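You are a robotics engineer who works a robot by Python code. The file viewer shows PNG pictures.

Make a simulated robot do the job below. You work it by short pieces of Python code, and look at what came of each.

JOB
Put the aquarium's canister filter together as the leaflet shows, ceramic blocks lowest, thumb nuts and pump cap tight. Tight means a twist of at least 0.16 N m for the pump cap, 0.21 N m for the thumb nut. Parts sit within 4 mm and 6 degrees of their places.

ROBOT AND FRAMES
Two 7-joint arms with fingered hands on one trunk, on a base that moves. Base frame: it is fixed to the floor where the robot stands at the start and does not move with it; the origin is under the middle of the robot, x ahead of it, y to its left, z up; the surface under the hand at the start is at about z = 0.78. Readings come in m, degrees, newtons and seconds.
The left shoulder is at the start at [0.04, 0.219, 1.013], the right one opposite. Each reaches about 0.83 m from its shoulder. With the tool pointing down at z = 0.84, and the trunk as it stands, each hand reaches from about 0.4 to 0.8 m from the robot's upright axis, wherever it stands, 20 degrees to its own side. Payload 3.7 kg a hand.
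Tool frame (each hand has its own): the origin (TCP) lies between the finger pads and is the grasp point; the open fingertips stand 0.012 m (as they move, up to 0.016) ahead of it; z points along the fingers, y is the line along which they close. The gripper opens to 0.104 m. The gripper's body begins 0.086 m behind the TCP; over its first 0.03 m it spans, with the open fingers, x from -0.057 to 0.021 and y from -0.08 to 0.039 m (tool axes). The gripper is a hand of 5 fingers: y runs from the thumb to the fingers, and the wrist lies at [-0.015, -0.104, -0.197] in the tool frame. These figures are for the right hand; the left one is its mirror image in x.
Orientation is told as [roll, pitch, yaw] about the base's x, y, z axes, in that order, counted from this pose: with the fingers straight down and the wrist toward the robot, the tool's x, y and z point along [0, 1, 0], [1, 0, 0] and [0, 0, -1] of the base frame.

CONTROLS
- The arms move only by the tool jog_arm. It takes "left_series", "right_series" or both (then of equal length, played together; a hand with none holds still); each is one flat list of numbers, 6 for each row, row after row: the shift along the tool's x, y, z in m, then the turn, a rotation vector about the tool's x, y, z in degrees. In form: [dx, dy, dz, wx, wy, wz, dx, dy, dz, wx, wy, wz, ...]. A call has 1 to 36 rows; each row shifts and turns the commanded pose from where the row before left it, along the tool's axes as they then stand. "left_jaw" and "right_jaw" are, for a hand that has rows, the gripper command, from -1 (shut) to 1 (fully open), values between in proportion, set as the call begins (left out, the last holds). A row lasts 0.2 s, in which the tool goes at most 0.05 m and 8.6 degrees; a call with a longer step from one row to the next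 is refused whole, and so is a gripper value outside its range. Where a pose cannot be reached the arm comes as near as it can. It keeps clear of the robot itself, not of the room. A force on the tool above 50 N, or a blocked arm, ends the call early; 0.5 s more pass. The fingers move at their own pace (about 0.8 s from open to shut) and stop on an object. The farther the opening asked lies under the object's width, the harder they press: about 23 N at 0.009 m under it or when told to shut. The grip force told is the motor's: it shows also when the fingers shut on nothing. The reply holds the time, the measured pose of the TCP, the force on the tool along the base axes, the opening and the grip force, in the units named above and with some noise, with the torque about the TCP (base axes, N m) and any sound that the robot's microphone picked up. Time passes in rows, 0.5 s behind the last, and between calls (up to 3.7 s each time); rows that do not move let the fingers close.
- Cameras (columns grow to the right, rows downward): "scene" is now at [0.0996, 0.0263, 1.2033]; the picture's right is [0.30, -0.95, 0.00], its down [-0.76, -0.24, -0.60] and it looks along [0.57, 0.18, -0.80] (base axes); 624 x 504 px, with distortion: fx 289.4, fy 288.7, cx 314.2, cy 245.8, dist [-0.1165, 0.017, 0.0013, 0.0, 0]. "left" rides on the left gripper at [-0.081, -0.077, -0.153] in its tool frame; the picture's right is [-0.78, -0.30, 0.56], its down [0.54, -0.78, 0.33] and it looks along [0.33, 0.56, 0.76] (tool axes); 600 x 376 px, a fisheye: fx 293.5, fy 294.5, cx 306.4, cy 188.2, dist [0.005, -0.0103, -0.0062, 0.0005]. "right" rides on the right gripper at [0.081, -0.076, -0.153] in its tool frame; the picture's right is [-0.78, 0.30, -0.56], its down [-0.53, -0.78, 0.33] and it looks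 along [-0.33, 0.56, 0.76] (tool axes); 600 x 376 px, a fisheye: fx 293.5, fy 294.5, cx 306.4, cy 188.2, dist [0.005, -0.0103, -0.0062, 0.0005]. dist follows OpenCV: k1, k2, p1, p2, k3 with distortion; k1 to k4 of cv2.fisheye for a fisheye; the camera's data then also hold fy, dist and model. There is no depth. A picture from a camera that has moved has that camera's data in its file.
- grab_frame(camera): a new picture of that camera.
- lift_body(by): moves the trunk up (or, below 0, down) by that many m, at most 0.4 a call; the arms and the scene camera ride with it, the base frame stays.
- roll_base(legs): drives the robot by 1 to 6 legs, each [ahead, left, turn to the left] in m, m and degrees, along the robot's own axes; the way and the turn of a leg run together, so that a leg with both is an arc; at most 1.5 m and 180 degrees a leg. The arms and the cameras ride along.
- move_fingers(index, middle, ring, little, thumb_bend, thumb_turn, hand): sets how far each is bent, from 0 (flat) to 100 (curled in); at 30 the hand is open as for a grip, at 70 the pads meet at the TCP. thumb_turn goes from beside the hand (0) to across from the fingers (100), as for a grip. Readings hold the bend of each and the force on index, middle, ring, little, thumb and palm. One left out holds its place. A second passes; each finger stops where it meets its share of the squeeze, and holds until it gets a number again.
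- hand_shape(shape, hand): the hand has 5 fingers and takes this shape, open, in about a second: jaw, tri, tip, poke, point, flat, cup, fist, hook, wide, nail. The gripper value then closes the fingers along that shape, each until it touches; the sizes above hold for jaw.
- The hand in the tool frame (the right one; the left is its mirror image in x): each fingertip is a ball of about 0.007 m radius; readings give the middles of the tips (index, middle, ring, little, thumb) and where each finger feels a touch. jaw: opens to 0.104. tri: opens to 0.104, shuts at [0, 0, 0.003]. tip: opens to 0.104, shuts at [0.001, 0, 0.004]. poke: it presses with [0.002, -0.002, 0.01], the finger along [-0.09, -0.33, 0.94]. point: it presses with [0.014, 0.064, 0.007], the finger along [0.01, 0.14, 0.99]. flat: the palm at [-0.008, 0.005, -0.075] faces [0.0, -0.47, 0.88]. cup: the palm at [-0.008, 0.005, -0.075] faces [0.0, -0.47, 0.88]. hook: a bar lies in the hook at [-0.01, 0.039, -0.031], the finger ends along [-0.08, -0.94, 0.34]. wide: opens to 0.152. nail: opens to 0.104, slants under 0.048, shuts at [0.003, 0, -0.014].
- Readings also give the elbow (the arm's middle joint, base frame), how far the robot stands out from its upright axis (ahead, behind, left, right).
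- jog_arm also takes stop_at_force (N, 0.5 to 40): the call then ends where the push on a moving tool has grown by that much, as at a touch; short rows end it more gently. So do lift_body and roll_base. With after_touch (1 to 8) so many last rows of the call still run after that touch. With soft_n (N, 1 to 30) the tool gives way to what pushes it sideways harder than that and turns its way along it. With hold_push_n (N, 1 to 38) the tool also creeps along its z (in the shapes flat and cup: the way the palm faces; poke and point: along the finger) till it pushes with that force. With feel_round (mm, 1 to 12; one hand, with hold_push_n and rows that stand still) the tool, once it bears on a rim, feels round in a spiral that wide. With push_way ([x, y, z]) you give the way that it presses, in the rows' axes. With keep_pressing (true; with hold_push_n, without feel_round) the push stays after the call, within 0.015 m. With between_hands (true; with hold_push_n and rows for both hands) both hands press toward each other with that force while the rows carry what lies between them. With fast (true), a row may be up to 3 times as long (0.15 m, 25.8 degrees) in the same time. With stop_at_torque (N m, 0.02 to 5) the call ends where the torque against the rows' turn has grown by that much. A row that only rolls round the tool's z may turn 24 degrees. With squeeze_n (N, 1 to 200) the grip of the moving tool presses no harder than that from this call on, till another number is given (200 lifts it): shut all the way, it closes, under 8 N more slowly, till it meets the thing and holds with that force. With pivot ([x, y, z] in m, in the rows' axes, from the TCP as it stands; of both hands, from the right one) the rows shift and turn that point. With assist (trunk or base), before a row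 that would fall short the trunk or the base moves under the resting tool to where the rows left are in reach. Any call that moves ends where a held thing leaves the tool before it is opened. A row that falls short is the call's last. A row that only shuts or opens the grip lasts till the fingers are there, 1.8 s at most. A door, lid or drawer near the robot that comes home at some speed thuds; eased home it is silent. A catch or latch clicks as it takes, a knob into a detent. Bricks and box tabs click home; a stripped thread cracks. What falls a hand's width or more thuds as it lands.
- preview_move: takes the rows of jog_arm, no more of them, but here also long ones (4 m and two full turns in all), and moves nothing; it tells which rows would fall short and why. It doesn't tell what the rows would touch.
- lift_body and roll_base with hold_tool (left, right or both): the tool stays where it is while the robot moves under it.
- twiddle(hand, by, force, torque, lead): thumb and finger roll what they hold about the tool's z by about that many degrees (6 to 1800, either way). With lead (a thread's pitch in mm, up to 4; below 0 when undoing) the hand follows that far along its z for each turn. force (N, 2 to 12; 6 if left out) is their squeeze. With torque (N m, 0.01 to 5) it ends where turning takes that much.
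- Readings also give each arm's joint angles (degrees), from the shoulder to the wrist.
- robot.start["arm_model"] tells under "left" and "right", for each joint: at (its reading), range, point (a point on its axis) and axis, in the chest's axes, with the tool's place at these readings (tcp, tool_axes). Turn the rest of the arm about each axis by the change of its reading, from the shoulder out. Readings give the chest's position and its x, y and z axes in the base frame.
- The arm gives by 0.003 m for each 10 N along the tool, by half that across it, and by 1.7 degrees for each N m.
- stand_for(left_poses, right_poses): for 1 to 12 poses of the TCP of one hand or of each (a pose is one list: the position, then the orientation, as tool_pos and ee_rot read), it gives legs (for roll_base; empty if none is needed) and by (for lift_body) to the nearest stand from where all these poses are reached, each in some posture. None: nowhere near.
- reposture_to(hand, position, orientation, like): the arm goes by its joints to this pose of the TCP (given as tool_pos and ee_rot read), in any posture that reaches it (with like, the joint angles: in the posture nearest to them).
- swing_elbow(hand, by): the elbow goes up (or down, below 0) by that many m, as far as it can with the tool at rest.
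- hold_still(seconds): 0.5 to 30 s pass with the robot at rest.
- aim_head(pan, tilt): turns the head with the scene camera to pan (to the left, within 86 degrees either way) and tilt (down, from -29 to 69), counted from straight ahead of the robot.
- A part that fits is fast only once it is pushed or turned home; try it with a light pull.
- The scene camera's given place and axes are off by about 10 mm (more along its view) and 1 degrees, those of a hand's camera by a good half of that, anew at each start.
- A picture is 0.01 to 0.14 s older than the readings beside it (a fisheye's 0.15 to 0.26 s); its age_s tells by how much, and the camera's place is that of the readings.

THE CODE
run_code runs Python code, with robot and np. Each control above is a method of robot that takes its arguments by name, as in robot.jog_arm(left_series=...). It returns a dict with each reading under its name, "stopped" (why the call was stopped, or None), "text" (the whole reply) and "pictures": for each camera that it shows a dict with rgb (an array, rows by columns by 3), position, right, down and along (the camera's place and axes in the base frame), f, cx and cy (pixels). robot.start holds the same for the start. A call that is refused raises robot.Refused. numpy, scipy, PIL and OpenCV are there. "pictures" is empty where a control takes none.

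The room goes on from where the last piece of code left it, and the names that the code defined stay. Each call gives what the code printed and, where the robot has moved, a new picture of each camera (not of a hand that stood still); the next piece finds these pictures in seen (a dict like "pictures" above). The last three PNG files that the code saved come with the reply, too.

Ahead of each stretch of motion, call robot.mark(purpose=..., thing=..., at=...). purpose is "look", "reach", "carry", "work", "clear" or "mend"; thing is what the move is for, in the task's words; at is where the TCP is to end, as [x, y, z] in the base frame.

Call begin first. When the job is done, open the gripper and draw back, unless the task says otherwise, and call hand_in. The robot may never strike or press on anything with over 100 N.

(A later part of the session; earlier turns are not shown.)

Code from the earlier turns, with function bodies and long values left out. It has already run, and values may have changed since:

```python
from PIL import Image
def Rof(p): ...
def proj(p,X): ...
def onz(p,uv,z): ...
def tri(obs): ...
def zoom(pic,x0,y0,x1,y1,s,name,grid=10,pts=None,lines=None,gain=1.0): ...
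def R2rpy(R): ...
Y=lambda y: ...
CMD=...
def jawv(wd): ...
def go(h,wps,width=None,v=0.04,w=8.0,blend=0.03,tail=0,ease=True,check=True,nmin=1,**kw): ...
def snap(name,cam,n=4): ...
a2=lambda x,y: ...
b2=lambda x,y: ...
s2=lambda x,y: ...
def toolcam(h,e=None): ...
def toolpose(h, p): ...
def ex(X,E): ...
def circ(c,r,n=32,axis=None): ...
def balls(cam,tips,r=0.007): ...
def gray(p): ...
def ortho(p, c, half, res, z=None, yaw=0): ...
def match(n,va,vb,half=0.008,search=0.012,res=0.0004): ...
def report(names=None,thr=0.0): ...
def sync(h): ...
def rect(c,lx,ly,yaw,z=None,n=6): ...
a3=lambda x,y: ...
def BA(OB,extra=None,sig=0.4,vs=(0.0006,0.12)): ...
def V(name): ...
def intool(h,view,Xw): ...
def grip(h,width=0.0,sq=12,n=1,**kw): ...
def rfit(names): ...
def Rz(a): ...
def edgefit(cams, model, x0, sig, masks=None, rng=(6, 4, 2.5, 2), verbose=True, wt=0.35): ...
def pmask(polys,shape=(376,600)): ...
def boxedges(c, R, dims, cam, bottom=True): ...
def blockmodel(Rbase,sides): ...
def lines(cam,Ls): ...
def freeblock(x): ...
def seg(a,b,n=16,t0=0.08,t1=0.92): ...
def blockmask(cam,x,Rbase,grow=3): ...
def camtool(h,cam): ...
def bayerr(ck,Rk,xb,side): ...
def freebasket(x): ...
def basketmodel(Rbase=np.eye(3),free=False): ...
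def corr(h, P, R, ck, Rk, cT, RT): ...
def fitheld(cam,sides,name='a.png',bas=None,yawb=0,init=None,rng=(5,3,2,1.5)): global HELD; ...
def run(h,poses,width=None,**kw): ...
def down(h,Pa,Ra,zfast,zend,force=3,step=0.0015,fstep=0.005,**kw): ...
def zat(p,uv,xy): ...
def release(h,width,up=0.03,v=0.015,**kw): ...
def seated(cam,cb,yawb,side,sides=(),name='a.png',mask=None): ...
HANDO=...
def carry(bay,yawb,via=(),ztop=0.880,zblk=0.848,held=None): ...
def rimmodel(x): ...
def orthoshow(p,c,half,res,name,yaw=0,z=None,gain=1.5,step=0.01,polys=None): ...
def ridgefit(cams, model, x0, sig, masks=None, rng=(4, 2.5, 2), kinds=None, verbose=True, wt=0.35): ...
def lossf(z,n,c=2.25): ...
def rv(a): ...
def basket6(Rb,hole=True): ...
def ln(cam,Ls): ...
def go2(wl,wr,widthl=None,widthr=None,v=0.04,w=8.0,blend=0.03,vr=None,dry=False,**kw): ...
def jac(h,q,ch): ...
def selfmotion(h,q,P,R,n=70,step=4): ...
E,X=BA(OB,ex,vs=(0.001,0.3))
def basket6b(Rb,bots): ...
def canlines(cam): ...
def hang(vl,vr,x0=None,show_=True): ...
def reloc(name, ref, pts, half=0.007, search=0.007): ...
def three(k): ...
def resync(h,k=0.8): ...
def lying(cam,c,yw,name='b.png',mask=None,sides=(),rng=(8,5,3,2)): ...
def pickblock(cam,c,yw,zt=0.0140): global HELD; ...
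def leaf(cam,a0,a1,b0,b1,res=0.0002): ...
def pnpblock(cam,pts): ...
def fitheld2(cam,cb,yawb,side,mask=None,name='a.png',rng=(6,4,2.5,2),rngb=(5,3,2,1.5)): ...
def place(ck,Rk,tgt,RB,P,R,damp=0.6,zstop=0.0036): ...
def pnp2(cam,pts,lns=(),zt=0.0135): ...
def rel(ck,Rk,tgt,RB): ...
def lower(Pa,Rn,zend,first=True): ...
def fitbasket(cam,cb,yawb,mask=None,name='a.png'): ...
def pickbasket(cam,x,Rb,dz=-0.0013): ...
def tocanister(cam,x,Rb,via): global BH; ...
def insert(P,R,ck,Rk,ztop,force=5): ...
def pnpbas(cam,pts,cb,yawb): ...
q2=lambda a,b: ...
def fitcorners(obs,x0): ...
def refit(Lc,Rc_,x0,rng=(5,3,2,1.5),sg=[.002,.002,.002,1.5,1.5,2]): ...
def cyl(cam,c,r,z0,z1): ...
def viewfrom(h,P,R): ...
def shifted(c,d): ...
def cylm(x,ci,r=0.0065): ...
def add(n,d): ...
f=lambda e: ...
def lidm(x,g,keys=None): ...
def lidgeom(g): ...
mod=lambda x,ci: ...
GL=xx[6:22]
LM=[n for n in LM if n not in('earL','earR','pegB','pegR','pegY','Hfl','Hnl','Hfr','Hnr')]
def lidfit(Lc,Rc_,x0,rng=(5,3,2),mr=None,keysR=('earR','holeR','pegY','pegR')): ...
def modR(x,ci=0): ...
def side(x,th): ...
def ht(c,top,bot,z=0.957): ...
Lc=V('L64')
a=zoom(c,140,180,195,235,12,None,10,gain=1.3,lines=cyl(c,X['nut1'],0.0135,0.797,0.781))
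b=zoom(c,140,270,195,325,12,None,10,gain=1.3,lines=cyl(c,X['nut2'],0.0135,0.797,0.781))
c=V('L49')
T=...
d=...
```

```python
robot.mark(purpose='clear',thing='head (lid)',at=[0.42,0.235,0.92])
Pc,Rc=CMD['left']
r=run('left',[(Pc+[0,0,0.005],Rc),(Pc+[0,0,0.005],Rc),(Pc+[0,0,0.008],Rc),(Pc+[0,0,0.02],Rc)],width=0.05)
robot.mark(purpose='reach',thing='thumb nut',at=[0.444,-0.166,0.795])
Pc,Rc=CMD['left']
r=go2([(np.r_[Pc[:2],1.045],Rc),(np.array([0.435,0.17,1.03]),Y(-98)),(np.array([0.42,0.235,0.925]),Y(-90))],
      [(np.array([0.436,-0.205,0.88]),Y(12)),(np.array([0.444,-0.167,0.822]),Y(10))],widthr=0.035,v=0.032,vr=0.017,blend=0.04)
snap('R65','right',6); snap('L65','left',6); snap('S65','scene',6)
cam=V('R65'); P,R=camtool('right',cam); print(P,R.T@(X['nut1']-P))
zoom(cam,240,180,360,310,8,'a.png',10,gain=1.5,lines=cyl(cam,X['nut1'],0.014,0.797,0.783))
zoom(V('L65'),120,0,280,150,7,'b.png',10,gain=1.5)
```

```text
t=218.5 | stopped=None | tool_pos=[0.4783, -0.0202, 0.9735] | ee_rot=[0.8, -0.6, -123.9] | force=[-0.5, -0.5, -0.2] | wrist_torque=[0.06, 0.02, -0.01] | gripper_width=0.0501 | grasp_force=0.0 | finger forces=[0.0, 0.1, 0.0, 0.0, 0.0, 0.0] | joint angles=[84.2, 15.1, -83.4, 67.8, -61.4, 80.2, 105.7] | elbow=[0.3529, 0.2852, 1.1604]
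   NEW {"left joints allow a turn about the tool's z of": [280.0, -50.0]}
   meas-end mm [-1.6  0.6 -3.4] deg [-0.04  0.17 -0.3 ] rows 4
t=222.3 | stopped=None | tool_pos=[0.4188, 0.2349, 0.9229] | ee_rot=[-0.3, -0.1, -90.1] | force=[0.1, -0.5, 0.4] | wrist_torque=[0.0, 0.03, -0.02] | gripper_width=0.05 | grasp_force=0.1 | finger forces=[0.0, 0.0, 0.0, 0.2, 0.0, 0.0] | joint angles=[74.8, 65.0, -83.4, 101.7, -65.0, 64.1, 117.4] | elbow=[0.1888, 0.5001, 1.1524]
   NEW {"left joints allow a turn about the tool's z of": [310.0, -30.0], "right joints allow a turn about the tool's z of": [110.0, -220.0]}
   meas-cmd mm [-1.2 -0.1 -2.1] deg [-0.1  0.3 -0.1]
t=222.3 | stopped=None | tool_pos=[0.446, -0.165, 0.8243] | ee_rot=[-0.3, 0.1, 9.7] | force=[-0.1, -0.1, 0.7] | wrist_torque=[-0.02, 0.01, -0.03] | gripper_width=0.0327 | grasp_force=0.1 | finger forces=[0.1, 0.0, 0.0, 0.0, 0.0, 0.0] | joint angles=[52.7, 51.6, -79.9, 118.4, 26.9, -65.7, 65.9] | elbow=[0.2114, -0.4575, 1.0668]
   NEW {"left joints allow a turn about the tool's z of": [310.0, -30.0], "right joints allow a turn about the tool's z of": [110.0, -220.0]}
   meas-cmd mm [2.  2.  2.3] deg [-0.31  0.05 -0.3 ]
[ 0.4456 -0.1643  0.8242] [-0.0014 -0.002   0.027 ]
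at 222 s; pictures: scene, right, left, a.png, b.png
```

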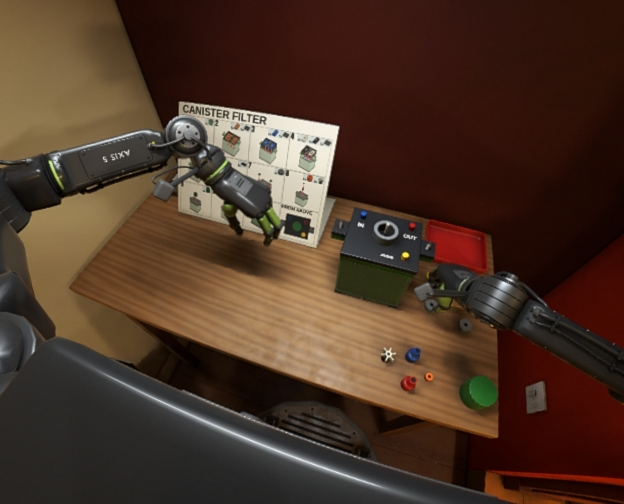

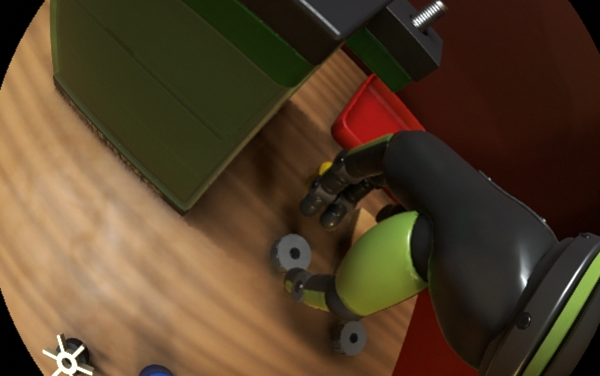

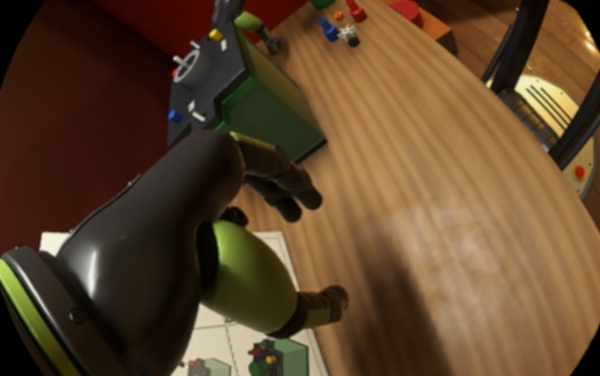

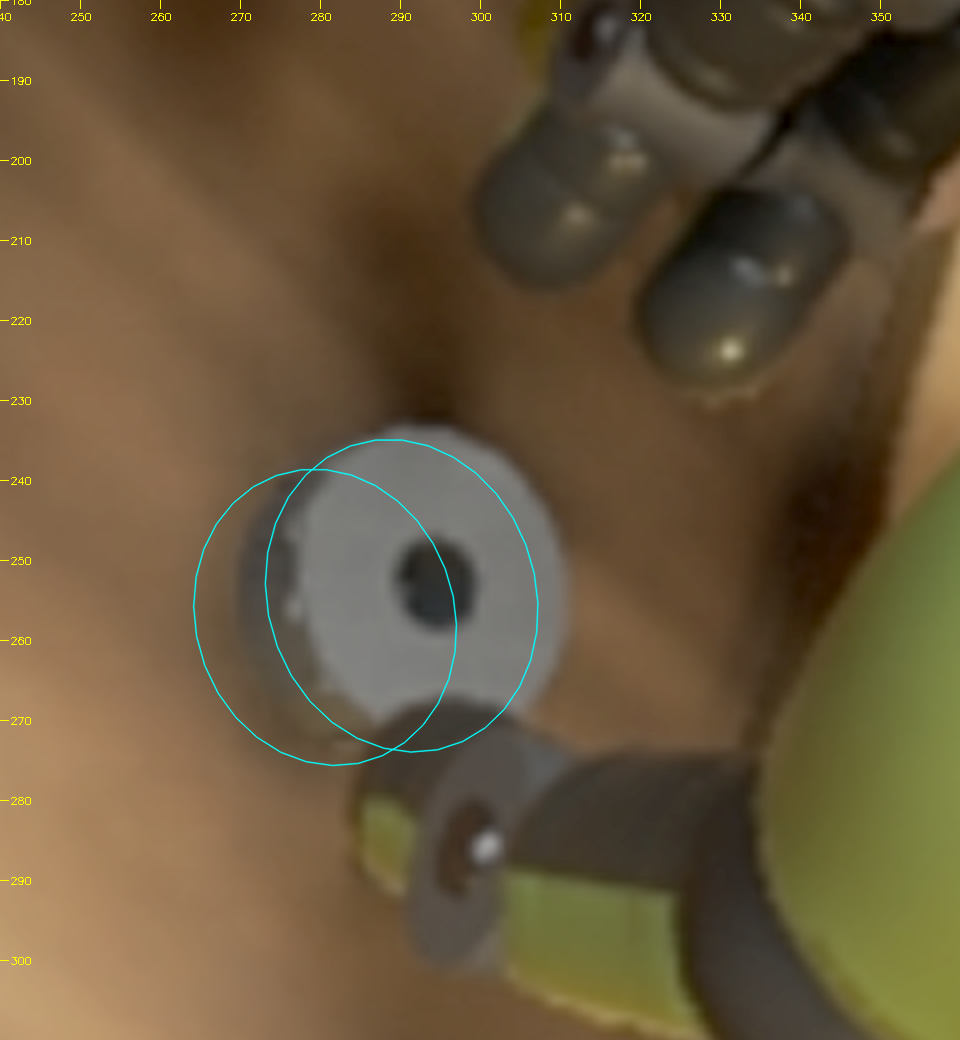

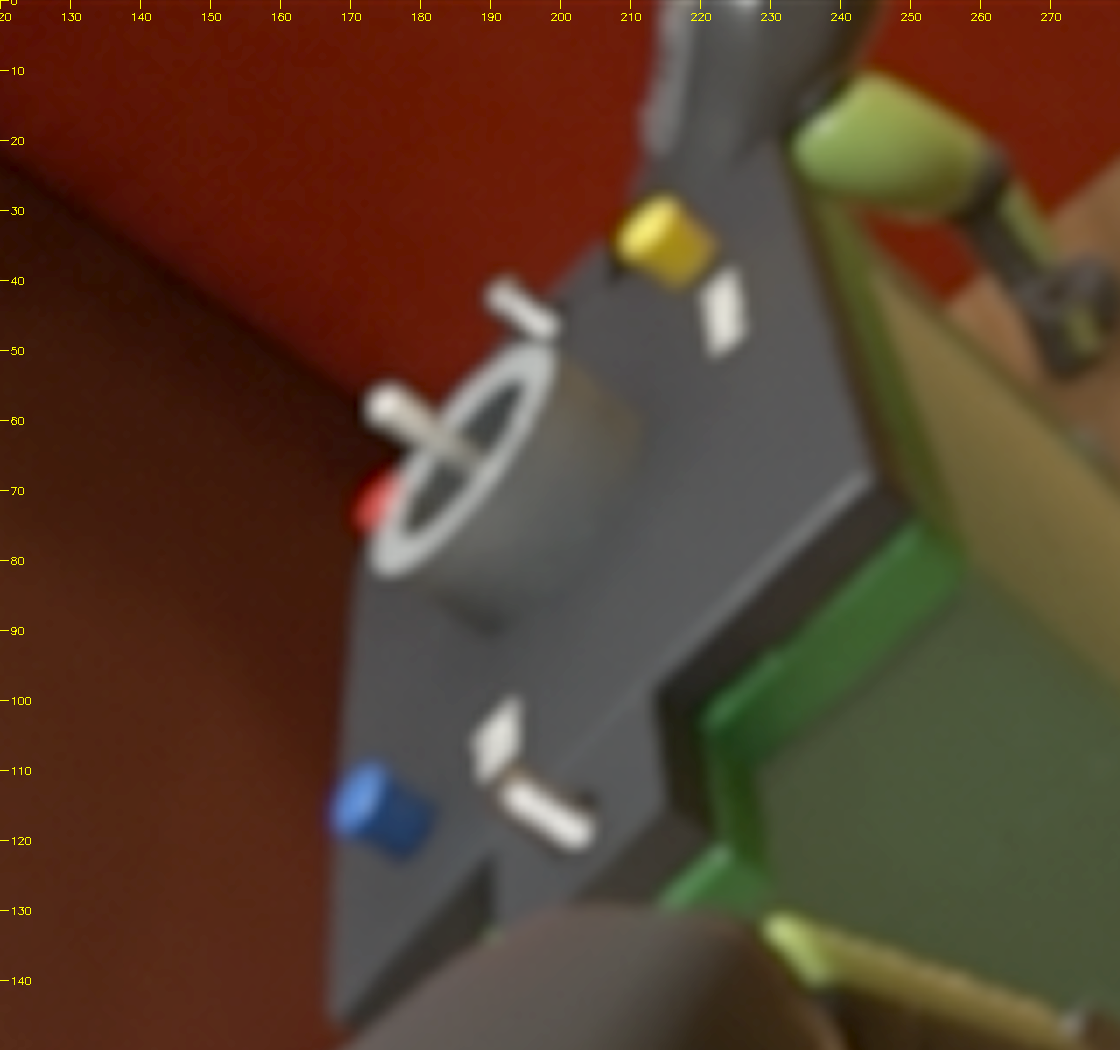

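```python
zoom(cam,380,0,460,90,12,'b.png',10,gain=1.5)
print(tri([(cam,(294.3,253.1)),(V('R53'),(167.8,204.9))]), tri([(cam,(294.3,253.1)),(V('R58'),proj(V('R58'),X['nut1']))]))
print('nut2',onz(cam,(353.3,338.2),0.797),X['nut2'],'nut1',onz(cam,(294.3,253.1),0.797),X['nut1'],'imp',onz(cam,(66,362),0.811),X['imp'])
def nutm(x,ci=0,cam_=None):
    c=cam_ or cam; d=c['position']-x[:3]; a=np.arctan2(d[1],d[0]); t=a+np.linspace(-1.2,0.3,10)
    return [(circ(x[:3],x[3],32),0),(circ(x[:3],x[4],16),0),(x[:3]+np.c_[x[3]*np.cos(t),x[3]*np.sin(t),-x[5]+0*t],0)]
HR=pmask([[(283,268),(310,266),(340,270),(340,310),(283,300)]])
xn=ridgefit(cam,lambda x,ci:nutm(x),np.r_[onz(cam,(294.3,253.1),0.797),0.014,0.0043,0.012],[.003,.003,.003,.0002,.001,.003],HR,rng=(2,1.5)); print(R.T@(xn[:3]-P))
zoom(cam,240,180,360,310,8,'a.png',10,gain=1.5,lines=ln(cam,nutm(xn)))
print('stud',zat(cam,(440,7),X['stRt']),zat(cam,(417,21),X['stRt']),proj(cam,X['stRt']), 'canister corner',proj(cam,[0.4786-0.063,-0.0175-0.073,0.783]))
```

```text
(array([ 0.4443, -0.1667,  0.8007]), [array([-0.1,  0.3]), array([ 0.2, -0.1])]) (array([ 0.4433, -0.1665,  0.8012]), [array([-0.5,  1.1]), array([ 0.6, -0.4])])
nut2 [ 0.4194 -0.248   0.797 ] [ 0.4172 -0.2452  0.7969] nut1 [ 0.4464 -0.1682  0.797 ] [ 0.4439 -0.1662  0.7972] imp [ 0.3029 -0.0888  0.811 ] [ 0.3005 -0.0873  0.8109]
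fit [ 0.4459 -0.1677  0.7983  0.0141  0.004   0.0114] n 52 med 0.09 sd [0.0009 0.0007 0.0018 0.0001 0.0001 0.0004]
[-0.0032 -0.0002  0.0259]
stud [ 0.4791 -0.1073  0.9566] [ 0.4792 -0.1061  0.9451] [436.1613   1.8752] canister corner [176.8874 218.707 ]
at 222 s; pictures: b.png, a.png
```

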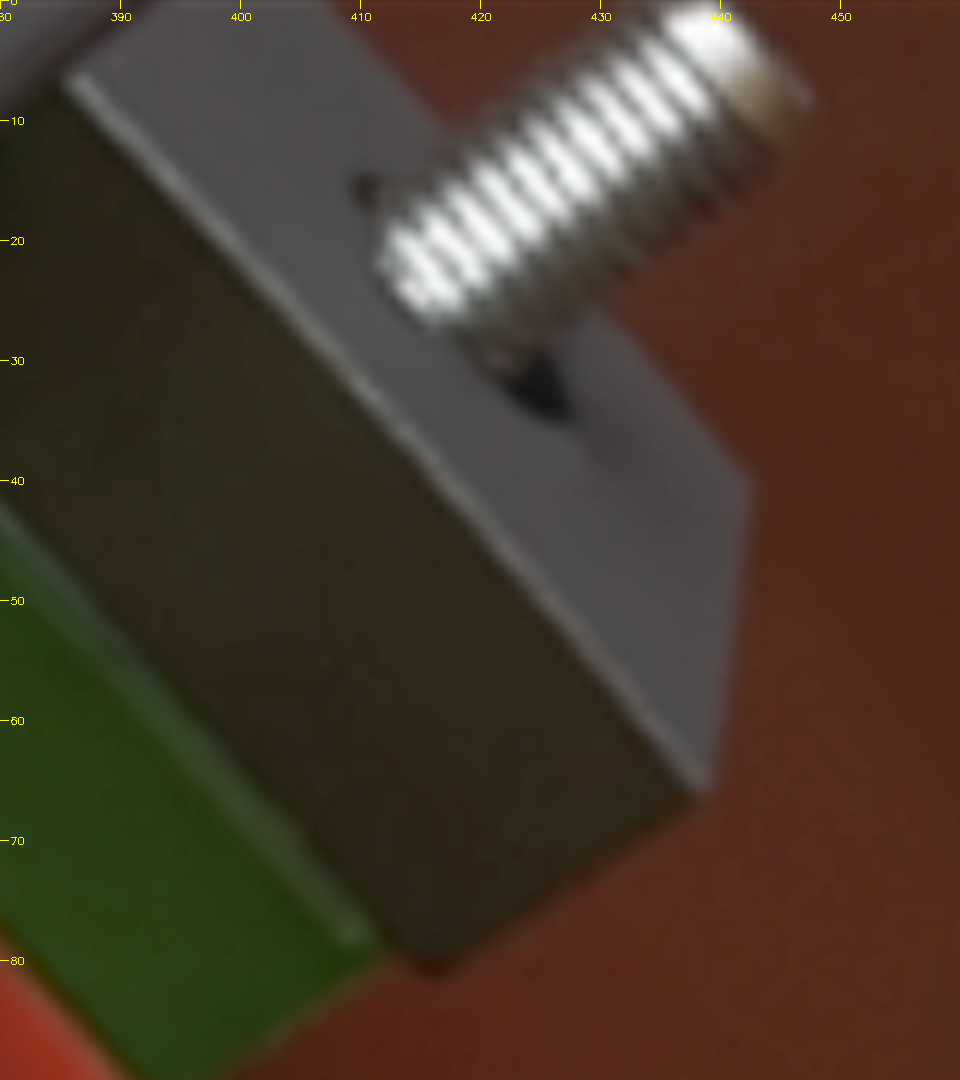

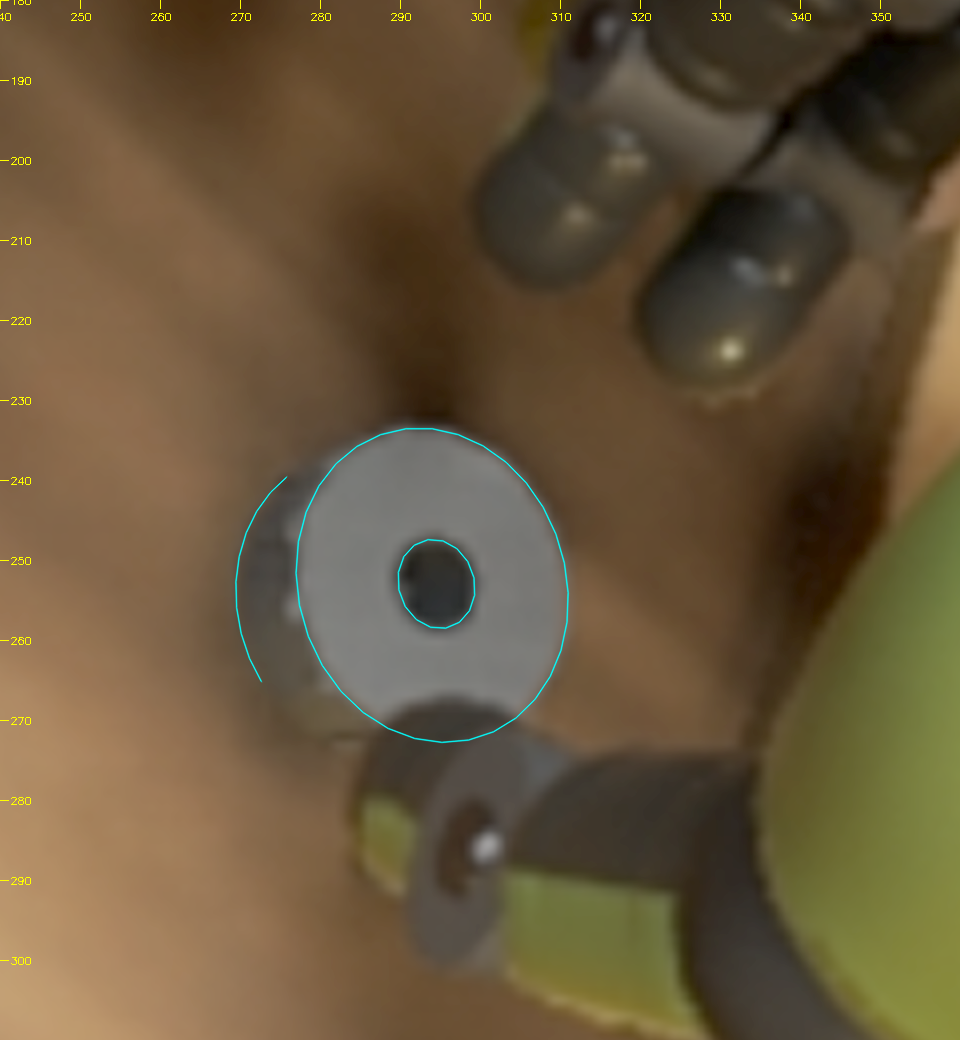

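```python
tn=np.array([-0.0035,0.0001,0.0266]); Pc,Rc=CMD['right']
Pn=Pc+R@(tn-np.array([0,-0.0008,-0.0008]))
poses=[(np.r_[Pn[:2],Pn[2]+d],Rc) for d in(0.022,0.017,0.012,0.008,0.005,0.003,0.0015,0)]
r=run('right',poses,stop_at_force=2.5)
if r['stopped']: CMD['right']=(np.r_[Pn[:2],r['right_tool_pos'][2]-0.001],Rc)
snap('R66','right',4); cam=V('R66'); P,R=camtool('right',cam)
HR=pmask([[(283,266),(310,264),(340,268),(340,310),(283,300)]])
xn=ridgefit(cam,lambda x,ci:nutm(x)[:2],np.r_[P+R@[0,-0.001,0],0.0141,0.004,0.0114],[.003,.003,.003,.00005,.0001,.003],HR,rng=(5,3,2,1.5)); print(R.T@(xn[:3]-P),xn[:3])
zoom(cam,260,180,380,310,8,'a.png',10,gain=1.5,lines=ln(cam,nutm(xn)))
```

```text
t=224.5 | stopped=None | tool_pos=[0.4448, -0.1718, 0.7963] | ee_rot=[-0.3, 0.1, 9.7] | force=[-0.4, -0.4, 0.4] | wrist_torque=[0.01, 0.02, 0.0] | gripper_width=0.0327 | grasp_force=0.0 | finger forces=[0.0, 0.1, 0.0, 0.0, 0.0, 0.1] | joint angles=[49.5, 51.2, -80.6, 115.1, 23.5, -61.9, 66.3] | elbow=[0.204, -0.4528, 1.0542]
   NEW {"right joints allow a turn about the tool's z of": [120.0, -210.0]}
   meas-end mm [-0.7 -1.3  1.7] deg [-0.31  0.05 -0.3 ] rows 8
fit [ 0.4463 -0.1671  0.7976  0.0141  0.004   0.0114] n 50 med 0.14 sd [0.0004 0.0003 0.0007 0.     0.0001 0.003 ]
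[ 0.0027  0.0007 -0.0011] [ 0.4463 -0.1671  0.7976]
at 224 s; pictures: scene, right, a.png
```

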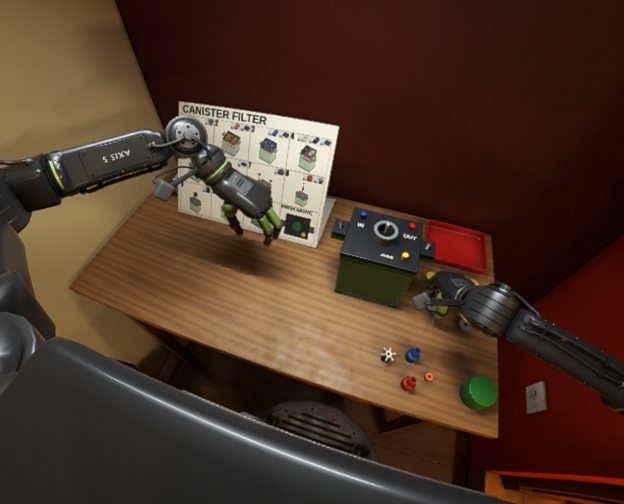

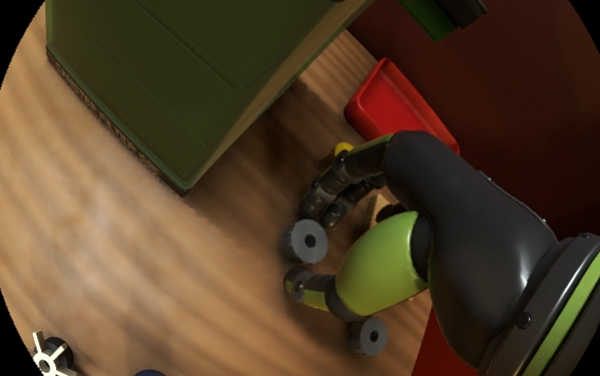

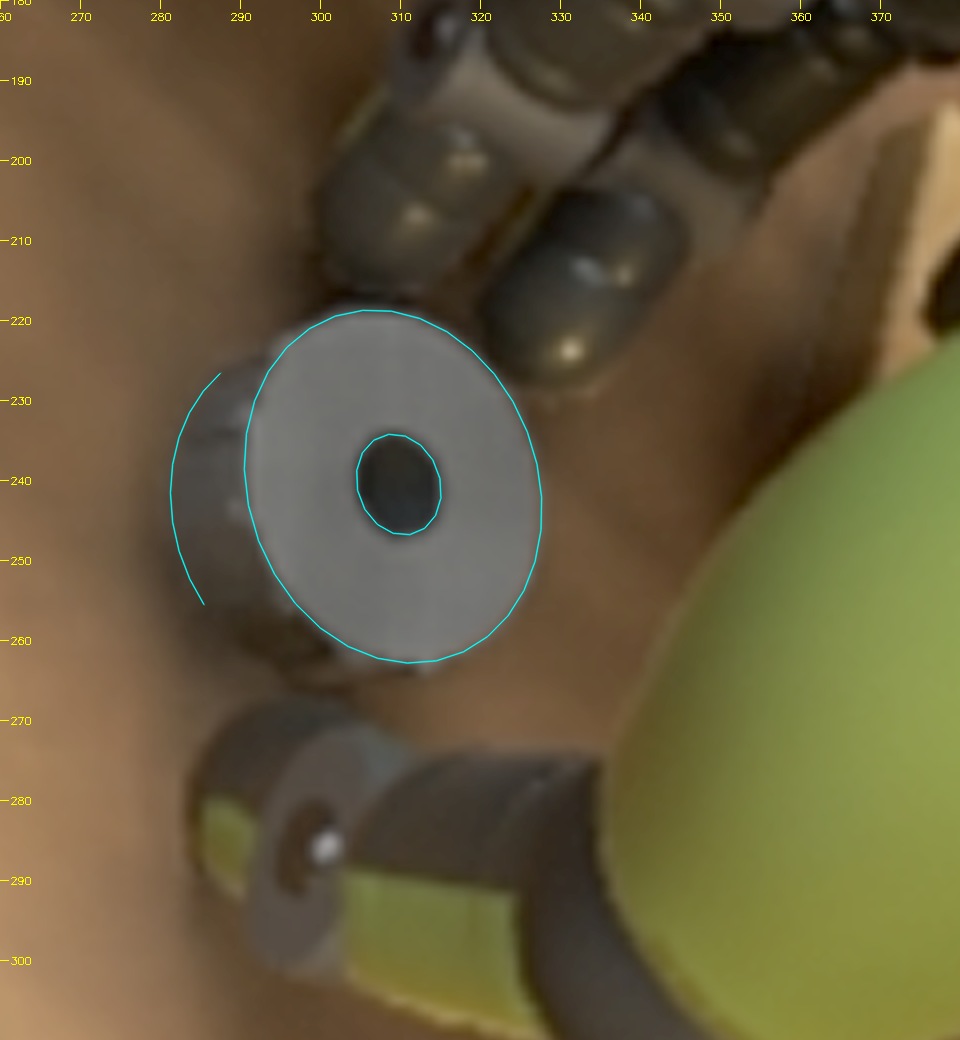

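```python
Pc,Rc=CMD['right']; Pn=Pc+R@[0.0018,0.0008,0]
r=run('right',[(Pn,Rc)]*4,width=0.0,squeeze_n=14); print(r['right_fingertips'])
snap('R67','right',4); cam=V('R67'); P,R=camtool('right',cam)
HR=pmask([[(283,258),(310,254),(340,262),(340,310),(283,300)]])
def heldnut(cam,t0=(0,-0.001,-0.001),name='a.png'):
    P,R=camtool('right',cam)
    x=ridgefit(cam,lambda x,ci:[(circ(x[:3],0.0141,32,axis=R@[x[3],x[4],1]),0),(circ(x[:3],0.004,16,axis=R@[x[3],x[4],1]),0)],np.r_[P+R@np.array(t0),0,0],[.003,.003,.002,.03,.03],HR,rng=(5,3,2,1.5))
    print('nut in tool',R.T@(x[:3]-P),'tilt',np.degrees(x[3:]).round(1)); zoom(cam,260,190,370,300,8,name,10,gain=1.6,lines=[proj(cam,circ(x[:3],r_,32,axis=R@[x[3],x[4],1])) for r_ in(0.0141,0.004)]); return R.T@(x[:3]-P)
tN=heldnut(cam)
```

```text
t=225.7 | stopped=None | tool_pos=[0.447, -0.1691, 0.7949] | ee_rot=[-0.3, 0.1, 9.7] | force=[0.2, 0.1, 0.7] | wrist_torque=[0.02, -0.01, -0.03] | gripper_width=0.021 | grasp_force=10.8 | finger forces=[4.7, 3.6, 0.0, 0.0, 8.4, 0.1] | joint angles=[49.6, 50.8, -80.6, 114.9, 23.5, -62.1, 66.3] | elbow=[0.2044, -0.4532, 1.0535]
   NEW {'left_mean force': [0.1, 0.05, -0.23], 'right_mean force': [-0.05, 0.14, -0.15], 'right_touch': [[0.0078, 0.0143, 0.0049], [-0.0072, 0.0127, 0.0044], None, None, [0.0007, -0.0118, 0.0034]], "right joints allow a turn about the tool's z of": [120.0, -210.0]}
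   meas-end mm [ 1.  -0.5  0.3] deg [-0.31  0.05 -0.3 ] rows 4
[[0.0094, 0.0182, 0.0037], [-0.0092, 0.0179, 0.0037], [-0.025, -0.007, -0.0586], [-0.0355, -0.0074, -0.0646], [0.0001, -0.0182, 0.002]]
fit [ 0.448  -0.1652  0.7974  0.0121 -0.0281] n 43 med 0.15 sd [0.0006 0.0005 0.001  0.0151 0.0127]
nut in tool [ 0.002   0.002  -0.0021] tilt [ 0.7 -1.6]
at 226 s; pictures: scene, right, a.png
```

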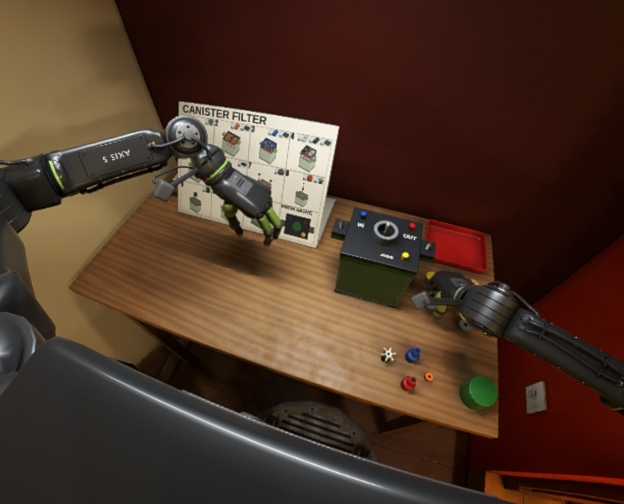

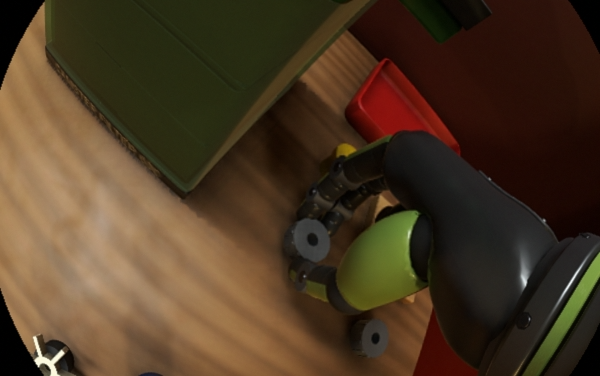

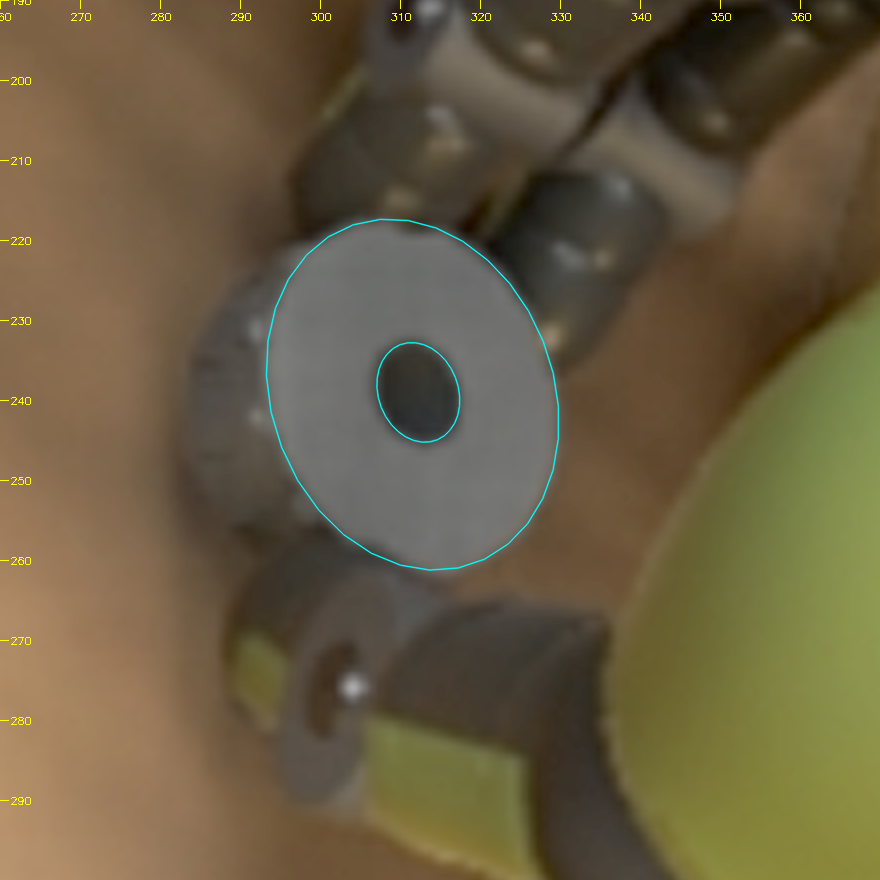

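```python
robot.mark(purpose='carry',thing='thumb nut',at=[0.479,-0.105,0.968])
Pc,Rc=CMD['right']; RT=Y(100); PT=np.array([0.4793,-0.1052,0.9785])-RT@tN
r=go('right',[(Pc+[0,-0.006,0.03],Rc),(np.array([0.448,-0.20,0.90]),Y(35)),(np.array([0.46,-0.185,1.005]),Y(75)),(np.r_[PT[:2],1.0],RT),(PT,RT)],v=0.028,blend=0.025)
snap('R68','right',6); snap('L68','left',8); cam=V('R68'); Lc=V('L68'); tN=heldnut(cam,tN); P,R=camtool('right',cam)
zoom(cam,240,190,370,310,8,'a.png',10,gain=1.6,lines=[proj(cam,circ(X['stRt'],0.004))]); zoom(Lc,160,5,230,75,14,'b.png',10,gain=1.6)
```

```text
t=229.3 | stopped=None | tool_pos=[0.4845, -0.1042, 0.9796] | ee_rot=[-0.1, 0.1, 99.7] | force=[0.2, 0.2, -0.3] | wrist_torque=[-0.01, -0.04, -0.04] | gripper_width=0.0192 | grasp_force=13.8 | finger forces=[6.9, 5.5, 0.1, 0.0, 12.4, 0.0] | joint angles=[77.7, 38.2, -74.1, 86.2, 109.5, -75.5, -55.7] | elbow=[0.2955, -0.401, 1.1419]
   NEW {'right_touch': [[0.0062, 0.0132, 0.0042], [-0.007, 0.0111, 0.004], None, None, [0.0002, -0.0119, 0.0034]], "right joints allow a turn about the tool's z of": [210.0, -120.0]}
   meas-cmd mm [2.9 2.6 3.2] deg [-0.08 -0.12 -0.3 ] rows 15
fit [ 0.4803 -0.1014  0.9787 -0.0101 -0.0164] n 42 med 0.15 sd [0.0005 0.0006 0.0011 0.0168 0.0164]
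nut in tool [ 0.0014  0.0027 -0.0003] tilt [-0.6 -0.9]
at 229 s; pictures: scene, right, a.png, b.png
```

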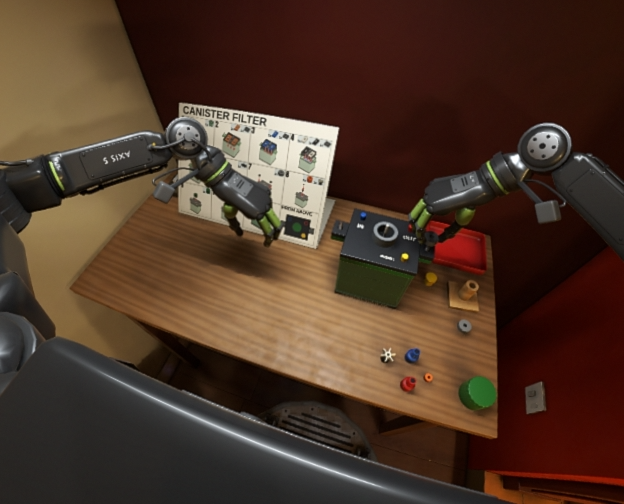

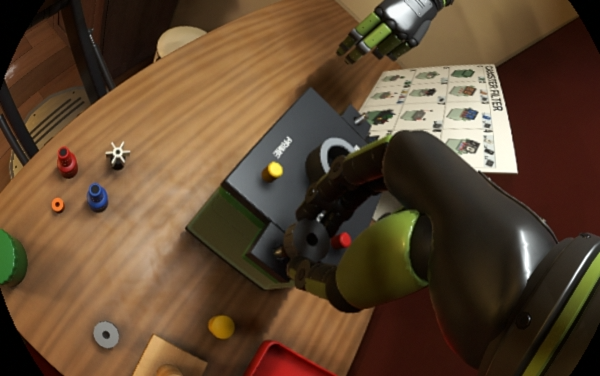

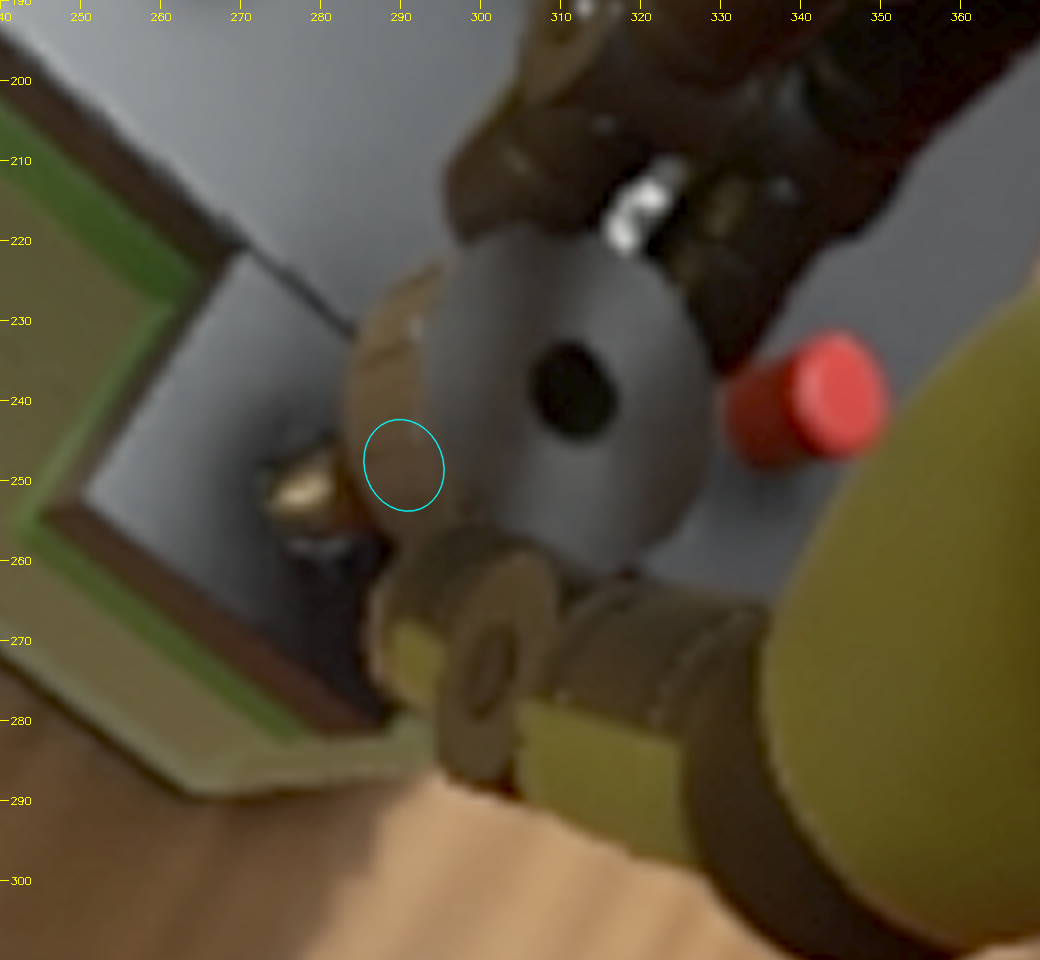

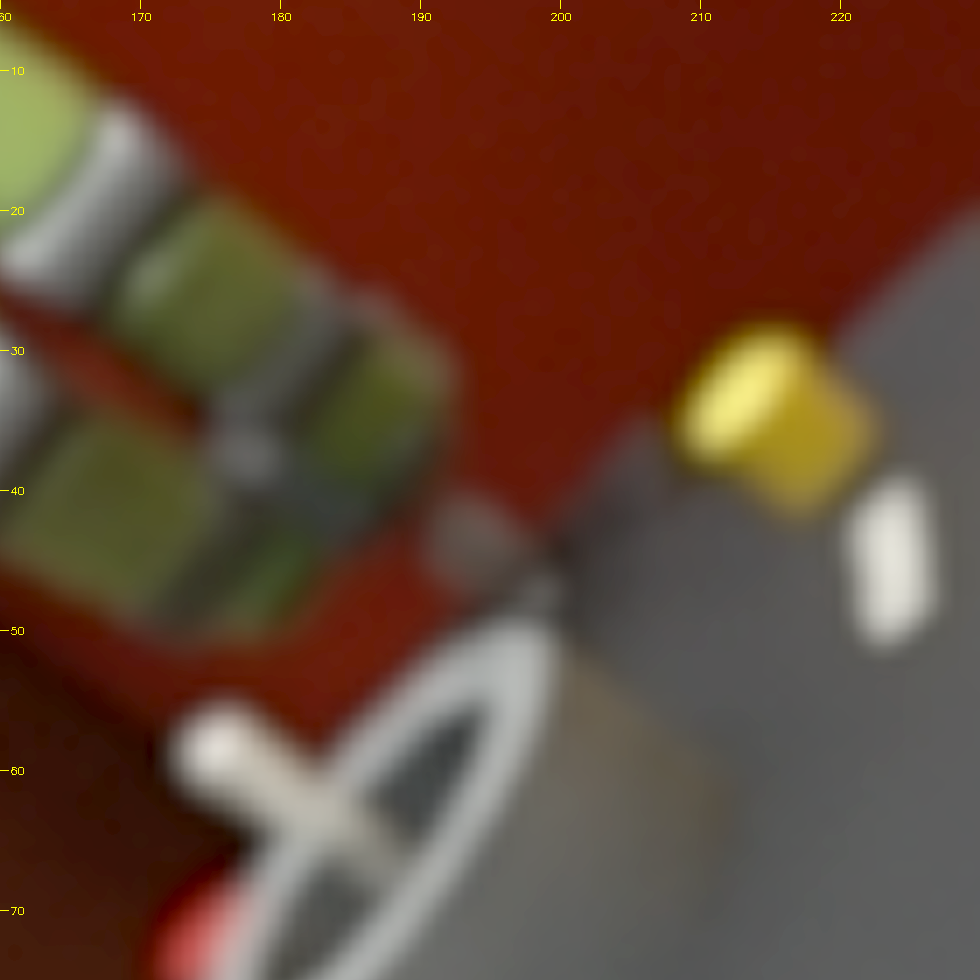

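```python
XL=np.r_[0.4780,-0.0178,0.9430,0,0,0.4]; STL=np.array([0.4783,0.0700,0.957]); STR=np.array([0.4793,-0.1052,0.957])
HANDR=pmask([[(283,262),(284,238),(294,212),(312,178),(345,148),(392,128),(440,128),(600,200),(600,376),(440,376),(420,300),(340,322),(286,300)]])
def lidloc(cam,keys=None,mask=HANDR,rng=(6,4,2.5,1.5),name='c.png',box=(170,70,400,310,4.5),sg=[.003,.003,.003,.35,.35,.5]):
    x=ridgefit(cam,lambda x,ci:lidm(x,GL,keys),XL,sg,mask,rng=rng)
    dR=rv(XL[3:6])@rv(x[3:6]).T; q=dict(cam); q['position']=XL[:3]+dR@(cam['position']-x[:3]); q['right'],q['down'],q['along']=(dR@Rof(cam)).T
    if name: zoom(q,*box,name,20,gain=1.6,lines=ln(q,lidm(XL,GL,keys))+[proj(q,circ(np.r_[s_[:2],z],0.004)) for s_ in(STL,STR) for z in(0.943,0.957)])
    return q
q=lidloc(cam,['plate','earR','pegY','pegR','earL'],mask=HANDR&~pmask([[(336,229),(354,229),(354,249),(336,249)]]))
P,R=camtool('right',q); print(P,R2rpy(R))
for zt in(-0.002,-0.001,0):
    tc=toolcam('right'); t=onz(tc,(311.9,238.8),zt); print(t,((P+R@t-STR)*1000).round(1))
```

```text
fit [ 0.4774 -0.0186  0.9437 -0.1028  0.1814  0.3452] n 101 med 0.14 sd [0.0001 0.0002 0.0002 0.0907 0.1424 0.0511]
[ 0.4827 -0.1031  0.9776] [-0.3305  0.1168 99.8623]
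[ 0.0022  0.002  -0.002 ] [ 0.8  3.6 22.6]
[ 0.0017  0.0025 -0.001 ] [ 1.3  4.3 21.6]
[0.0012 0.0031 0.    ] [ 1.7  4.9 20.6]
at 229 s; pictures: c.png
```

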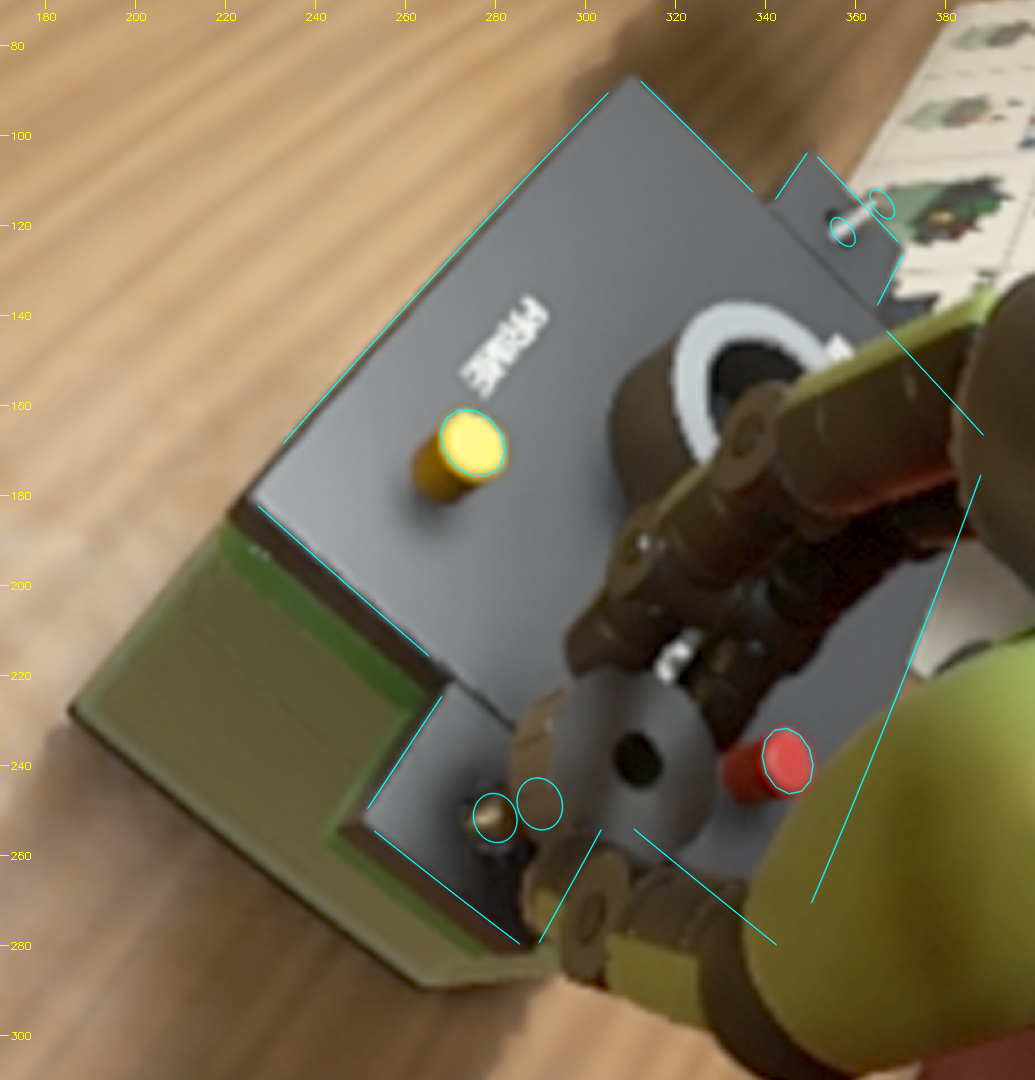

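```python
Pc,Rc=CMD['right']; print(Pc)
r=go('right',[(Pc+[-0.0003,-0.0014,-0.003],Rc)],v=0.002,tail=1)
def nutoff(name,st,keys=('plate','earR','pegY','pegR','earL'),extra=None,zt=-0.0012,uv=None):
    snap(name,'right',6); cam=V(name); q=lidloc(cam,list(keys),mask=HANDR if extra is None else extra); P,R=camtool('right',q); tc=toolcam('right')
    t=heldnut(cam,(0.0015,0.002,-0.001)); t2=onz(tc,proj(tc,t) if uv is None else uv,zt)
    print('P',P,R2rpy(R),'t',t2,'nut top - stud top',((P+R@t2-st)*1000).round(1)); return P,R,t2,P+R@t2-st
P,R,tN,off=nutoff('R69',STR)
```

```text
[ 0.4816 -0.1068  0.9764]
t=230.7 | stopped=None | tool_pos=[0.4828, -0.1051, 0.9732] | ee_rot=[-0.1, 0.1, 99.7] | force=[-0.1, 0.6, 0.0] | wrist_torque=[-0.01, -0.02, -0.04] | gripper_width=0.0192 | grasp_force=13.9 | finger forces=[6.8, 5.6, 0.0, 0.0, 12.4, 0.0] | joint angles=[77.2, 38.5, -74.1, 86.3, 109.4, -75.3, -56.0] | elbow=[0.2954, -0.4035, 1.1421]
   NEW {'right_touch': [[0.0081, 0.0135, 0.0037], [-0.0074, 0.0121, 0.0045], None, None, [0.0003, -0.0112, 0.003]], "right joints allow a turn about the tool's z of": [210.0, -120.0]}
   meas-cmd mm [ 1.5  3.1 -0.2] deg [-0.08 -0.12 -0.3 ] rows 5
fit [ 0.4789 -0.0189  0.9434 -0.1017  0.2028  0.2964] n 87 med 0.21 sd [0.0001 0.0003 0.0004 0.1292 0.2115 0.0582]
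fit [ 0.4809 -0.1027  0.974  -0.0231 -0.0067] n 41 med 0.18 sd [0.0004 0.0006 0.001  0.0165 0.0171]
nut in tool [0.0014 0.0028 0.0002] tilt [-1.3 -0.4]
P [ 0.4819 -0.1042  0.9736] [-0.2756  0.0984 99.7587] t [ 0.0021  0.0021 -0.0012] nut top - stud top [ 0.2  2.7 17.8]
at 231 s; pictures: scene, right, c.png, a.png
```

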